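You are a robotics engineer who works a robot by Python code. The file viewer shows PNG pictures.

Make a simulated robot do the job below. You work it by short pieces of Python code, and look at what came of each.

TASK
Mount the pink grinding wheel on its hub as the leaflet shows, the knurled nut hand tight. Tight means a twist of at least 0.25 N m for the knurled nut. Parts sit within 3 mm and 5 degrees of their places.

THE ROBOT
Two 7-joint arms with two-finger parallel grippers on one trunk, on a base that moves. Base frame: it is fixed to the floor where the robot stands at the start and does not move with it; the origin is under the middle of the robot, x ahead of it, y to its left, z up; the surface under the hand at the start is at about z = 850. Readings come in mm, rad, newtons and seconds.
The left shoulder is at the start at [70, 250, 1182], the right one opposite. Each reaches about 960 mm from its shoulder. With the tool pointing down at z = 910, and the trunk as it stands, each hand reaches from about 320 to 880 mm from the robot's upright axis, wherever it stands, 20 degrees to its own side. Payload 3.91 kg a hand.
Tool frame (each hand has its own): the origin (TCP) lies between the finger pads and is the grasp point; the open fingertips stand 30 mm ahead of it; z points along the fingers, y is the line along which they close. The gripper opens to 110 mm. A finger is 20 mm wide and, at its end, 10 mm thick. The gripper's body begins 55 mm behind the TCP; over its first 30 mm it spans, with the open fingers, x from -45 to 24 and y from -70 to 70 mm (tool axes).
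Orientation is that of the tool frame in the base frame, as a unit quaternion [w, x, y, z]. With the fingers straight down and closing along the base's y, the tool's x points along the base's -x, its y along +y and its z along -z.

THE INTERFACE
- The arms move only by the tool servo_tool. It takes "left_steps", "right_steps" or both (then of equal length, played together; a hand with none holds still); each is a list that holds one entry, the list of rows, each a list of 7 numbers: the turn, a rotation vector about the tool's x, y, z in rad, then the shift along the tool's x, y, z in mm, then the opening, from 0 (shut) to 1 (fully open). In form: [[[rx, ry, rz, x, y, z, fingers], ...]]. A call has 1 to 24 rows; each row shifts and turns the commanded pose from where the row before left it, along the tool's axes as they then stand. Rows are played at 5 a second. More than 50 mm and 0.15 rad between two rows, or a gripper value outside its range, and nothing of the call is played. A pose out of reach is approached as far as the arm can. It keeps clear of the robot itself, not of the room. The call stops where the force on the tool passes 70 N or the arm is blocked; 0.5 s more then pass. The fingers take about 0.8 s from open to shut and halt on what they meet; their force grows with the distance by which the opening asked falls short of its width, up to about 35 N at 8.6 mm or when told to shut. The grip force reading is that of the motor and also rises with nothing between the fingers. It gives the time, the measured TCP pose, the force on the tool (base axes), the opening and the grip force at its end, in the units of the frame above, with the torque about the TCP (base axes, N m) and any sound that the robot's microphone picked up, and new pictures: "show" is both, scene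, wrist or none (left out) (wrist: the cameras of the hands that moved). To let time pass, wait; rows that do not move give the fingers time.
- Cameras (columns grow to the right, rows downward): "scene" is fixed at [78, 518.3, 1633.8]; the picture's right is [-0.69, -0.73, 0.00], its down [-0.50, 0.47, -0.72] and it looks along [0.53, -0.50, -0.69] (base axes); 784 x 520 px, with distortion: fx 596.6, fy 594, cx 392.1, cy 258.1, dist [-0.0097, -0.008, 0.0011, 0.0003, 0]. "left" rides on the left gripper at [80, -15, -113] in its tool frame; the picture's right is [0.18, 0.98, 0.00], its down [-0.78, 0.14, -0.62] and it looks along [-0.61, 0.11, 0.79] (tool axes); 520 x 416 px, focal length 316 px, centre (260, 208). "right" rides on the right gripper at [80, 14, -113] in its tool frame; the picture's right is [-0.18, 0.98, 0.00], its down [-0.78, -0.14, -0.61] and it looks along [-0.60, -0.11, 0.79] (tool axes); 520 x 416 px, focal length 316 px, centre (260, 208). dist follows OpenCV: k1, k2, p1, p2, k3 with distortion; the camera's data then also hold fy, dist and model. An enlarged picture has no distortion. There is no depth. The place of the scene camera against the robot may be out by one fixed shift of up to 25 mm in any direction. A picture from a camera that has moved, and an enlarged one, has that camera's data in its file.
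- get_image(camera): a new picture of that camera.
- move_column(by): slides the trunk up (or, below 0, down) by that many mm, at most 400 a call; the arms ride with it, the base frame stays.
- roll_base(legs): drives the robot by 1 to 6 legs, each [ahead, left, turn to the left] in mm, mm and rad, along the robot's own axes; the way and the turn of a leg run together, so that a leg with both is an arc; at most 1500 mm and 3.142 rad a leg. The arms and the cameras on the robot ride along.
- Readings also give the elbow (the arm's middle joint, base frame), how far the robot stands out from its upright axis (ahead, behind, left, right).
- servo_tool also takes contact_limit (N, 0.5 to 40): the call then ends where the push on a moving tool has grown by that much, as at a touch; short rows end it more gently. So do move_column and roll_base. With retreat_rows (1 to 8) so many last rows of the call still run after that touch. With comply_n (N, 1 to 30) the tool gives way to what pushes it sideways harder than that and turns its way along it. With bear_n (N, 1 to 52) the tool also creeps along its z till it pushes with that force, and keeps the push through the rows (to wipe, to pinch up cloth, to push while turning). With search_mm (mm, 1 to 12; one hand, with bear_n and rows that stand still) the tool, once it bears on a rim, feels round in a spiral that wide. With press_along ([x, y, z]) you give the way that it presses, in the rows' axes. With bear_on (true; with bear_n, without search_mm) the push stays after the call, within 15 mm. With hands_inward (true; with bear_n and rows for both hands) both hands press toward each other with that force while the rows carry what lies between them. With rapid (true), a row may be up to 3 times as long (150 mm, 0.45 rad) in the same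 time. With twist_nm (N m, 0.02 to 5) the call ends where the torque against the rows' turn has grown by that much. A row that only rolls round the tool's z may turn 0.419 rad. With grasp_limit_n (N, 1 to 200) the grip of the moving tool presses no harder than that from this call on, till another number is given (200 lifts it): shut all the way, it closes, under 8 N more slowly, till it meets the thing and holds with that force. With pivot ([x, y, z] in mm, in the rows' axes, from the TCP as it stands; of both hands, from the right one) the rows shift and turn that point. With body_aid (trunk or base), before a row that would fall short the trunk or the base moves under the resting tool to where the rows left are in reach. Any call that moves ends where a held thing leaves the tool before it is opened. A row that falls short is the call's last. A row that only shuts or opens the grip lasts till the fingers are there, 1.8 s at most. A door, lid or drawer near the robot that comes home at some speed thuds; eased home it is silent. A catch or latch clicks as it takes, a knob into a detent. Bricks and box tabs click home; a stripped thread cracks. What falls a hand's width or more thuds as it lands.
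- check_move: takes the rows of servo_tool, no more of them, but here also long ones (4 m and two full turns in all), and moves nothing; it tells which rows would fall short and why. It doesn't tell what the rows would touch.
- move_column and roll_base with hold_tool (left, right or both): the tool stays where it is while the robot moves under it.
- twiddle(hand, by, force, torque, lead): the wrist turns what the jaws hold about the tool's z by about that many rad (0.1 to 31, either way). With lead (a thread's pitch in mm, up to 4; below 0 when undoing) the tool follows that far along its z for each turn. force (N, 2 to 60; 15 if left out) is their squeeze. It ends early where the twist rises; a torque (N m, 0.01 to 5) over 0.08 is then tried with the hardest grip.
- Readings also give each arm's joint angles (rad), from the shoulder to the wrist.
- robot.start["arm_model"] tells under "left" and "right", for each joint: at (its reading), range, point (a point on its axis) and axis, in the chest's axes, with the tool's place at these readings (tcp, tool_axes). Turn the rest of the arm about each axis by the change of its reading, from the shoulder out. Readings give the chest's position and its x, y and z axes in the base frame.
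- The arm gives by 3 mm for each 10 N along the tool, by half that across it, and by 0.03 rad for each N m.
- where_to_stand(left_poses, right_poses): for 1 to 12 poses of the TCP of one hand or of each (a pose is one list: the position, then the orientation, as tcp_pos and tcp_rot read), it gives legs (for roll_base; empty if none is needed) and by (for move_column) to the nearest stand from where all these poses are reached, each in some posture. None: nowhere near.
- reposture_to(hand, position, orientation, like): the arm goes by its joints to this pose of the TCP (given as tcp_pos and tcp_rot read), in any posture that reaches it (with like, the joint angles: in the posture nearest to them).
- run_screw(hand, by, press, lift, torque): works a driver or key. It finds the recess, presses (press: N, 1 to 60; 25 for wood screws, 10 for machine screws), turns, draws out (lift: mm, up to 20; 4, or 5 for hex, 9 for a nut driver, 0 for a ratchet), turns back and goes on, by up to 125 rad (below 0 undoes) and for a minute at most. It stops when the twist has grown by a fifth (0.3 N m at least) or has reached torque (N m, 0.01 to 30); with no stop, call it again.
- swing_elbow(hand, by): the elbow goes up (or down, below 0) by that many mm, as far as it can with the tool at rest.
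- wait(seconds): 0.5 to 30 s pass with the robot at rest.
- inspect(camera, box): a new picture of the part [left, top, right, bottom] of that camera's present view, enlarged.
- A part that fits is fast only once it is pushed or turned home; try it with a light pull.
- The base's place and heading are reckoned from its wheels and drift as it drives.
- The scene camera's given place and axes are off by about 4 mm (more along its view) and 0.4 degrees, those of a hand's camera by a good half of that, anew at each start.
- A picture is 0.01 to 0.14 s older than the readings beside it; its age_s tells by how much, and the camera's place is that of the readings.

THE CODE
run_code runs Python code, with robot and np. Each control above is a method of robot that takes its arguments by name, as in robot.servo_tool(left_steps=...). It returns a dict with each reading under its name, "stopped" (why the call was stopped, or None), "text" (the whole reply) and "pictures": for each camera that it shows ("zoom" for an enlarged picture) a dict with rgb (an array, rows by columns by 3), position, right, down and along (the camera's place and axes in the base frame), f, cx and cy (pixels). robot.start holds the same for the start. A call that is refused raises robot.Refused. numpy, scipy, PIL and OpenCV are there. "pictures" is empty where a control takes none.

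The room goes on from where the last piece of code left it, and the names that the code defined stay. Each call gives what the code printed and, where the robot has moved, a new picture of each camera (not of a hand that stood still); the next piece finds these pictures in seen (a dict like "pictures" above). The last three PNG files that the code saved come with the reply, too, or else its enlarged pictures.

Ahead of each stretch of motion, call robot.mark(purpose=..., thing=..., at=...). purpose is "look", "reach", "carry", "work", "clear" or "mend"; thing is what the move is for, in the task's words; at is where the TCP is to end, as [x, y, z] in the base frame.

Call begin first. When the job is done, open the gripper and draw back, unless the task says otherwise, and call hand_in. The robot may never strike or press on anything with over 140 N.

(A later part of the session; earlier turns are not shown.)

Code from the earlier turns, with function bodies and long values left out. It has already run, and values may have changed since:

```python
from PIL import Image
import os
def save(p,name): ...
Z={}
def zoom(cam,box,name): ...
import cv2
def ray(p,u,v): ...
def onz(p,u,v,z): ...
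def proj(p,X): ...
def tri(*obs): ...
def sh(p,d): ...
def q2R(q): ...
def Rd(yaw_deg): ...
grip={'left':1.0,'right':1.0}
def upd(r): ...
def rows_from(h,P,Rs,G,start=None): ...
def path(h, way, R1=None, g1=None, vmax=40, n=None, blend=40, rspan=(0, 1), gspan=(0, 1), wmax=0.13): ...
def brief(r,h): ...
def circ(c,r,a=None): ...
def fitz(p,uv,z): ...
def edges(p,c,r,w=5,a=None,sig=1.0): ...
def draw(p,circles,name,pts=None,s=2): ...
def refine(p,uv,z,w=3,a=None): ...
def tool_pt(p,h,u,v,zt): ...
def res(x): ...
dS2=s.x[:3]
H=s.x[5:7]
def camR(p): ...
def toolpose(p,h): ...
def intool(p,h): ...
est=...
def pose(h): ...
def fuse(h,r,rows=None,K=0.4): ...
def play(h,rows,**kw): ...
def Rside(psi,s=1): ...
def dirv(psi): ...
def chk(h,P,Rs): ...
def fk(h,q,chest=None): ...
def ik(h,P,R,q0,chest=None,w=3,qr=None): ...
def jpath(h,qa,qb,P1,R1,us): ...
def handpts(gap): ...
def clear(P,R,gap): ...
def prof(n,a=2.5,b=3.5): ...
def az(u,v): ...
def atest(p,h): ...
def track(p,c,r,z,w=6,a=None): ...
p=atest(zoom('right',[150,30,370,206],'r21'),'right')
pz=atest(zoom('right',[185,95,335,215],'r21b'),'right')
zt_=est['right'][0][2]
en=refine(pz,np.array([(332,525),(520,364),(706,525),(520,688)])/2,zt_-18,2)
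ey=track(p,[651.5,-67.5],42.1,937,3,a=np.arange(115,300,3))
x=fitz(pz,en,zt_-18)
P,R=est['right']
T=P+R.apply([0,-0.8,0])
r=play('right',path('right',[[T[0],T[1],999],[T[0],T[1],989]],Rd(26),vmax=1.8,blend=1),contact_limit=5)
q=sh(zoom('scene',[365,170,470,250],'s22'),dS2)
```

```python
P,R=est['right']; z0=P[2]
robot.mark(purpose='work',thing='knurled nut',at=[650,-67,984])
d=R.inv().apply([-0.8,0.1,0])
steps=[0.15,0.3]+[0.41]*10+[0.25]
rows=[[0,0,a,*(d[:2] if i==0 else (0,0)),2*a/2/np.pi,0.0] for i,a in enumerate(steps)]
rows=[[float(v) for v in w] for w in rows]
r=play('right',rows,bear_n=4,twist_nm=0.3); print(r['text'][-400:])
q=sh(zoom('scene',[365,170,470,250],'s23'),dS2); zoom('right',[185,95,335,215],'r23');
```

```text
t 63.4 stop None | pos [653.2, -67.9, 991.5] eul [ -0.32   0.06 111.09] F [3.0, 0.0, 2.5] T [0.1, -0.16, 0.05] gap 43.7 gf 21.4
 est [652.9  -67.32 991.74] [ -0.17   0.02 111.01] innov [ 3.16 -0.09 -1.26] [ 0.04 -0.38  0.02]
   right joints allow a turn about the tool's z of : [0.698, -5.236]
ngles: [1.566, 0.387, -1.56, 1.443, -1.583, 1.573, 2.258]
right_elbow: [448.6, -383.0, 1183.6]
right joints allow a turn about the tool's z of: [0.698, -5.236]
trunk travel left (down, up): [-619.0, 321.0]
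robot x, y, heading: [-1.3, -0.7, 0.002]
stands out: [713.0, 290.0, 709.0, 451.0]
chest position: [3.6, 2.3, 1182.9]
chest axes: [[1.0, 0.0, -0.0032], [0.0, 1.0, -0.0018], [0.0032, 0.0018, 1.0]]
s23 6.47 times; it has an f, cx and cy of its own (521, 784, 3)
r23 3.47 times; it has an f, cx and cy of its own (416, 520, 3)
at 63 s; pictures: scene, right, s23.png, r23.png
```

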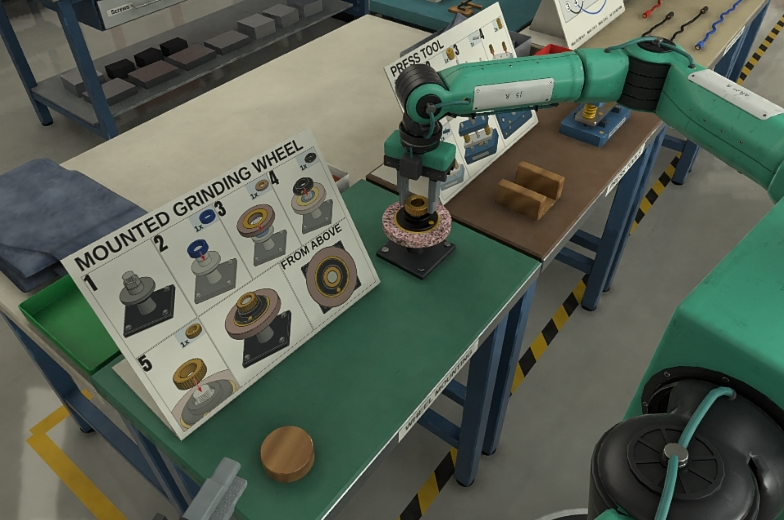

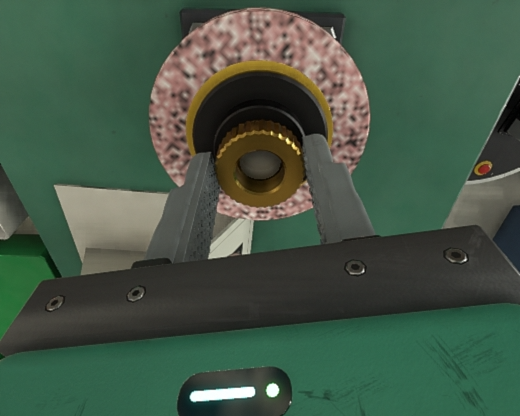

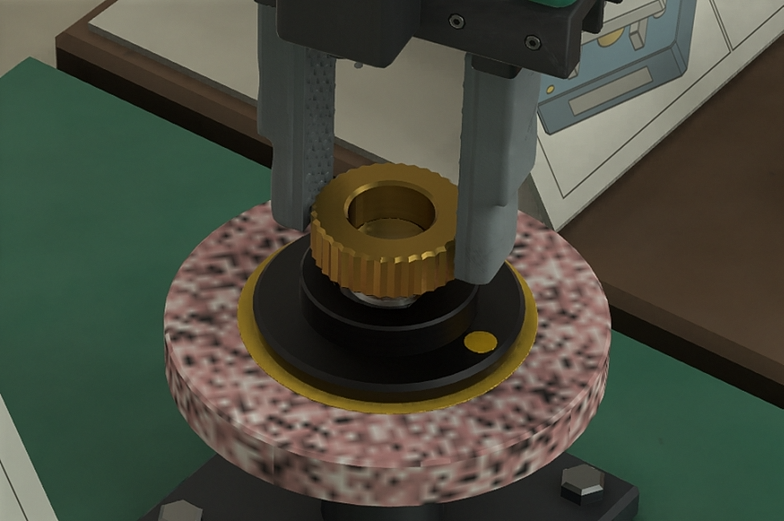

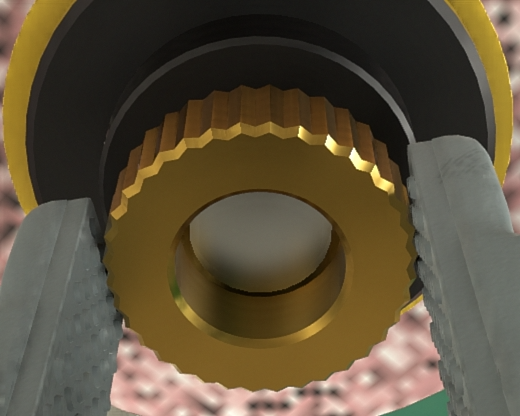

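```python
def nutz(name):
    q=sh(Z[name],dS2); out=[]
    im=q['rgb']
    return q
r=upd(robot.twiddle(hand='right',by=31,force=20,torque=0.5,lead=2)); brief(r,'right'); print(r['text']); fuse('right',r)
q=sh(zoom('scene',[365,170,470,250],'s24'),dS2); zoom('right',[185,95,335,215],'r24');
```

```text
t 125.7 stop the twist at the wrist rose to the torque asked for | pos [652.6, -67.3, 985.3] eul [  -0.05   -0.81 -155.99] F [0.2, -0.8, 0.0] T [0.03, 0.02, 0.0] gap 66.2 gf 0.0
time: 125.7
left_tcp_pos: [408.6, 469.1, 999.8]
left_tcp_rot: [0.69, 0.69, 0.154, 0.155]
left_ft_force: [0.2, -0.5, 1.1]
left_mean force: [0.13, -0.04, -0.43]
left_ft_torque: [-0.03, 0.02, -0.02]
left_finger_gap: 30.5
left_grip_force: 0.1
left_joint angles: [1.358, 1.777, -1.902, 1.836, 0.18, 1.129, -0.6]
left_elbow: [7.7, 643.6, 1190.4]
right_tcp_pos: [652.6, -67.3, 985.3]
right_tcp_rot: [0.001, 0.978, 0.208, -0.007]
right_ft_force: [0.2, -0.8, 0.0]
right_mean force: [0.41, 0.17, 0.05]
right_ft_torque: [0.03, 0.02, 0.0]
right_finger_gap: 66.2
right_grip_force: 0.0
right_joint angles: [1.468, 0.37, -1.433, 1.424, -1.674, 1.663, 0.623]
right_elbow: [446.2, -374.2, 1148.3]
trunk travel left (down, up): [-619.0, 321.0]
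robot x, y, heading: [-1.3, -0.7, 0.002]
stands out: [759.0, 290.0, 709.0, 451.0]
chest position: [3.5, 2.3, 1182.9]
chest axes: [[1.0, -0.0001, -0.0031], [0.0001, 1.0, -0.0017], [0.0031, 0.0017, 1.0]]
fingers rolled: 23.806
strokes: 10
stopped: the twist at the wrist rose to the torque asked for
 est [653.16 -67.36 984.66] [  -0.11   -0.86 -156.05] innov [ 0.26 -0.04 -7.08] [ 0.32  0.94 92.94]
s24 6.47 times; it has an f, cx and cy of its own (521, 784, 3)
r24 3.47 times; it has an f, cx and cy of its own (416, 520, 3)
at 126 s; pictures: scene, right, s24.png, r24.png
```

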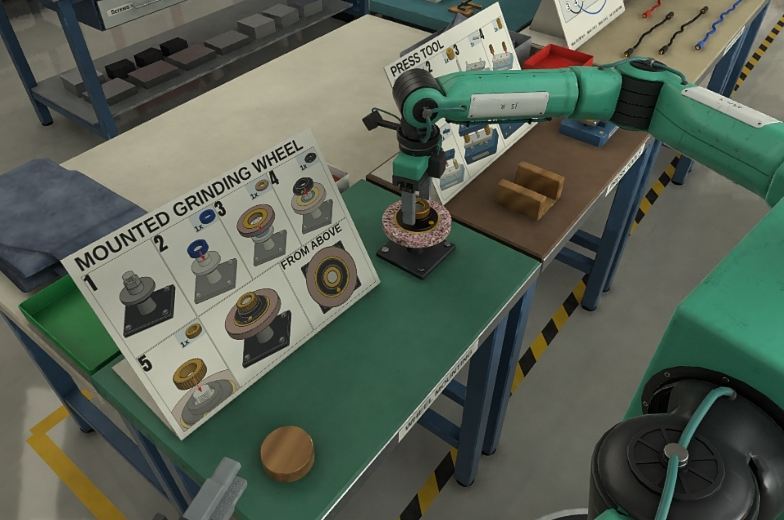

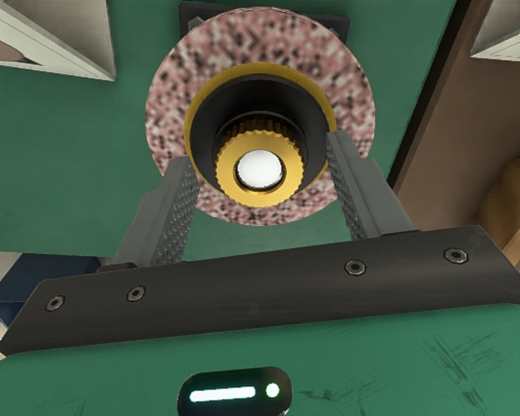

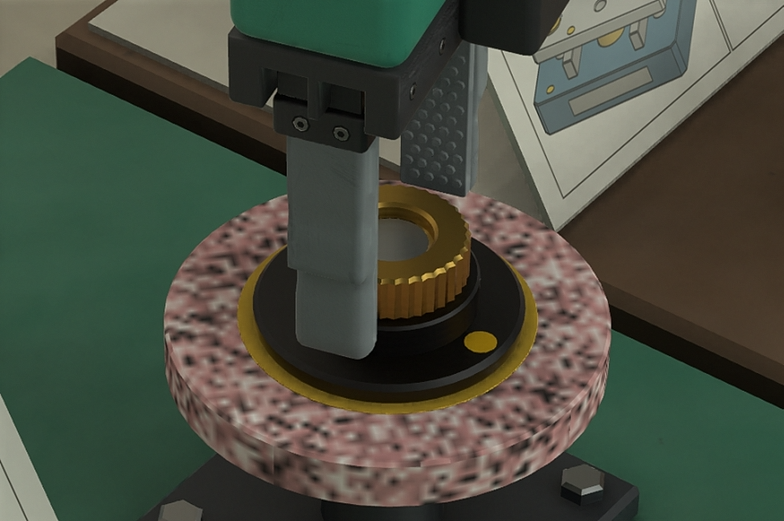

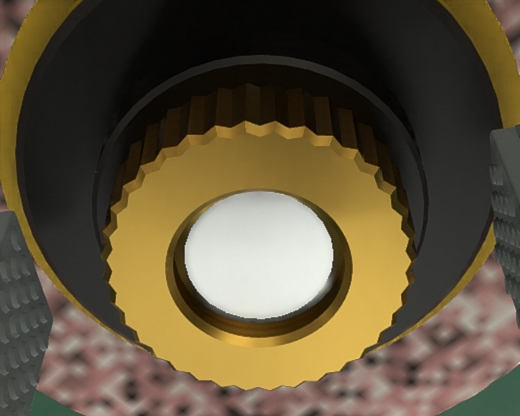

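```python
q=sh(zoom('scene',[390,195,450,235],'s25'),dS2)
draw(q,[([*H,952],22),([*H,951],25),([*H,966],13)],'o1',s=1)
q=sh(Z['s24'],dS2)
e=track(q,H,13,966,4,a=np.arange(150,320,3))
for z in (964,965,966,967): print(z,fitz(q,e,z))
p=atest(Z['r24'],'right')
en=refine(p,[(166,268),(259,187),(352,268),(259,347)],966,2); et=refine(p,[(184,255),(259,191),(333,257),(259,319)],962,2)
eb=refine(p,[(92,205),(260,55),(428,200),(150,95),(380,105)],951,2,a=np.arange(-60,110,3))
for z in (964,965,966,967): print('nut',z,fitz(p,en,z))
for z in (961,962,963): print('spindle',z,fitz(p,et,z))
for z in (950,951,952): print('boss',z,fitz(p,eb,z))
x=fitz(p,en,966.5)
for z in (951,952,953): print('nut foot tooth r',z,np.linalg.norm(onz(p,247,84,z)[:2]-x[:2]))
im=(np.clip((Z['r24']['rgb']/255.)**0.5,0,1)*255).astype(np.uint8); Image.fromarray(cv2.resize(im,None,fx=2,fy=2,interpolation=cv2.INTER_CUBIC)).save('o2.png')
zoom('left',[170,0,250,64],'l25'); os.remove('s25.png')
```

```text
s25 12.94 times; it has an f, cx and cy of its own (521, 784, 3)
964 [651.98 -67.58  12.96   0.05]
965 [651.11 -66.67  12.94   0.05]
966 [650.24 -65.76  12.92   0.05]
967 [649.37 -64.85  12.9    0.05]
nut 964 [651.71 -67.45  13.3    0.  ]
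nut 965 [652.33 -67.3   13.2    0.  ]
nut 966 [652.94 -67.14  13.1    0.  ]
nut 967 [653.56 -66.99  13.     0.  ]
spindle 961 [652.24 -67.33  10.71   0.04]
spindle 962 [652.84 -67.18  10.63   0.04]
spindle 963 [653.44 -67.03  10.55   0.04]
boss 950 [652.55 -67.49  25.43   0.02]
boss 951 [653.1  -67.35  25.26   0.02]
boss 952 [653.66 -67.21  25.08   0.02]
nut foot tooth r 951 20.88559130966094
nut foot tooth r 952 21.30954614715309
nut foot tooth r 953 21.733578106363755
l25 6.50 times; it has an f, cx and cy of its own (416, 520, 3)
at 126 s; pictures: o1.png, o2.png, l25.png
```

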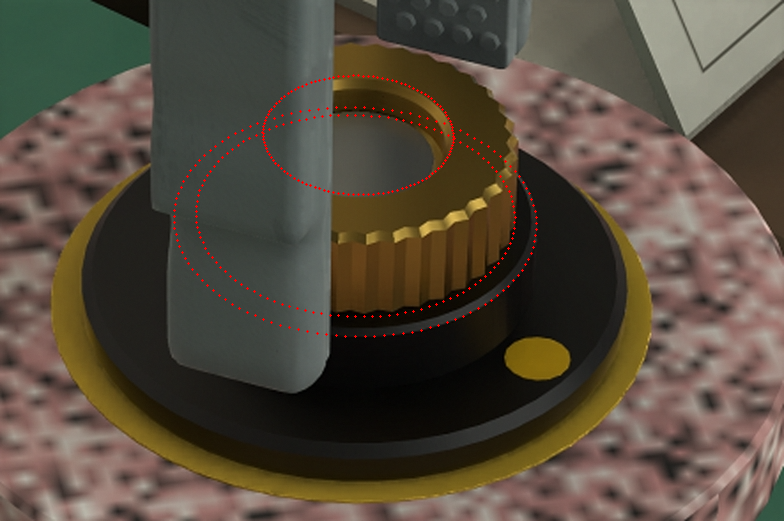

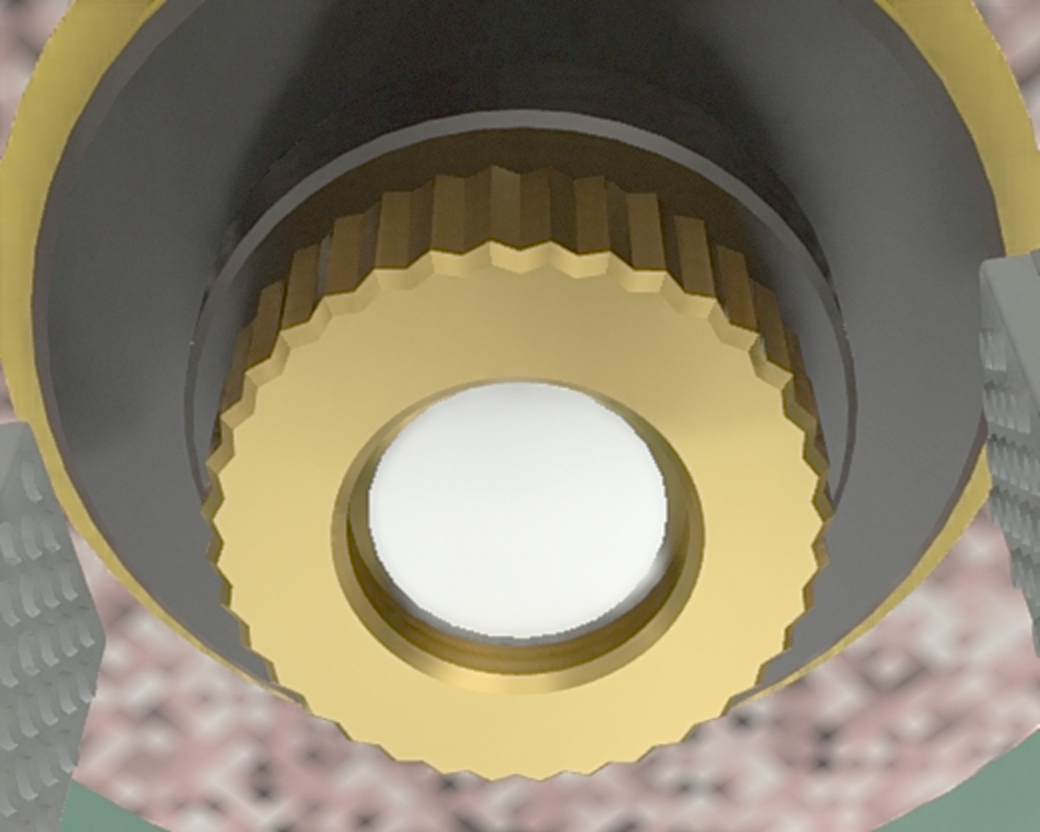

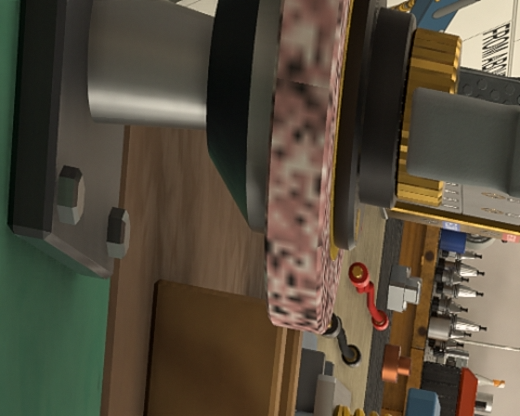

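```python
P,R=est['right']; grip['right']=0.6
robot.mark(purpose='clear',thing='knurled nut',at=[610,-95,1130])
r=play('right',path('right',[[P[0],P[1],1050],[610,-95,1130]],None,0.9,vmax=38,blend=35))
zoom('scene',[350,165,500,285],'s26'); zoom('left',[160,0,260,80],'l26');
```

```text
t 127.6 stop None | pos [609.1, -95.4, 1129.1] eul [  -0.1    -0.45 -155.87] F [-0.1, -0.6, 0.3] T [0.01, 0.0, -0.02] gap 97.7 gf 0.1
 est [ 609.58  -95.04 1129.81] [  -0.13   -0.71 -156.03] innov [-1.05 -0.11 -0.46] [ 0.2  -0.33  0.06]
   right joints allow a turn about the tool's z of : [2.269, -3.665]
s26 4.31 times; it has an f, cx and cy of its own (521, 784, 3)
l26 5.20 times; it has an f, cx and cy of its own (416, 520, 3)
at 128 s; pictures: scene, right, s26.png, l26.png
```

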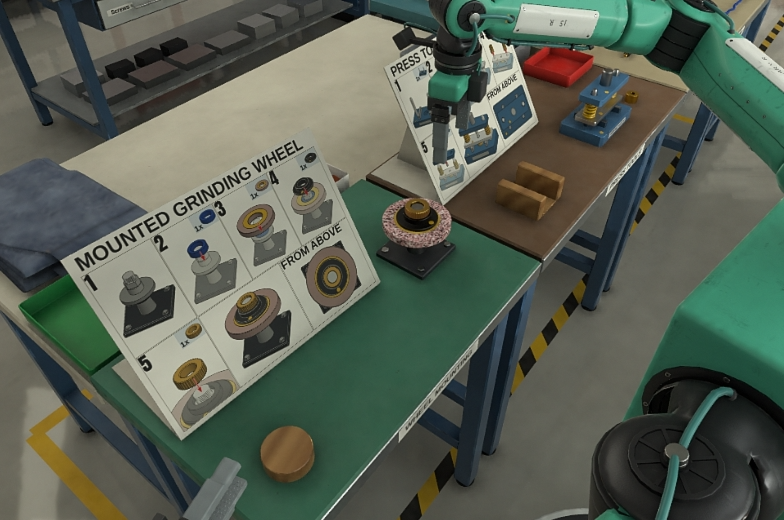

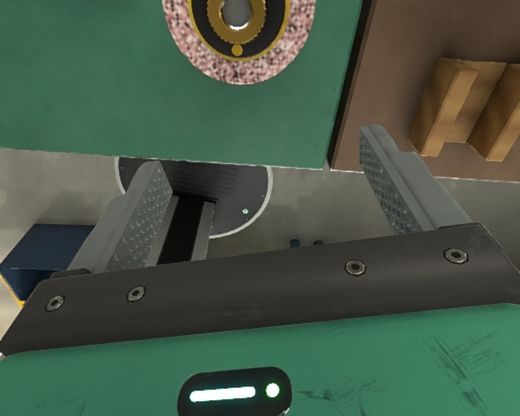

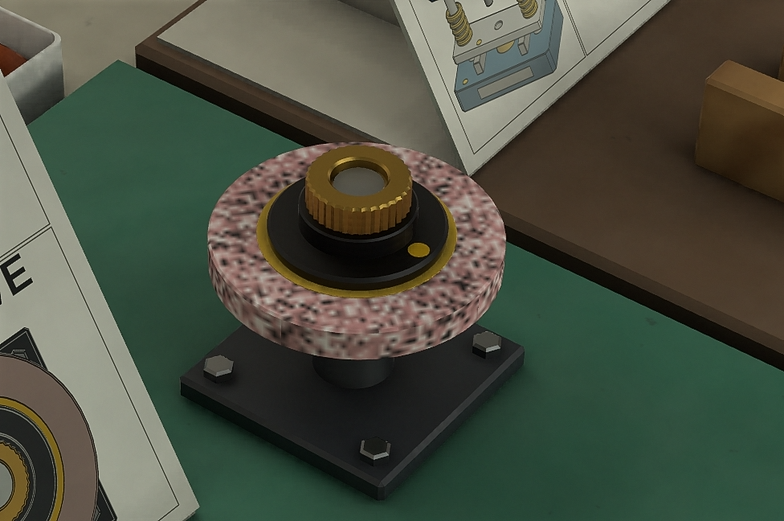

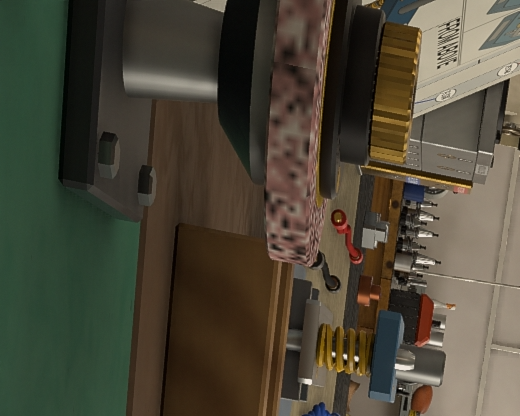

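Request:
hand_in()

```text
Handed in.
```

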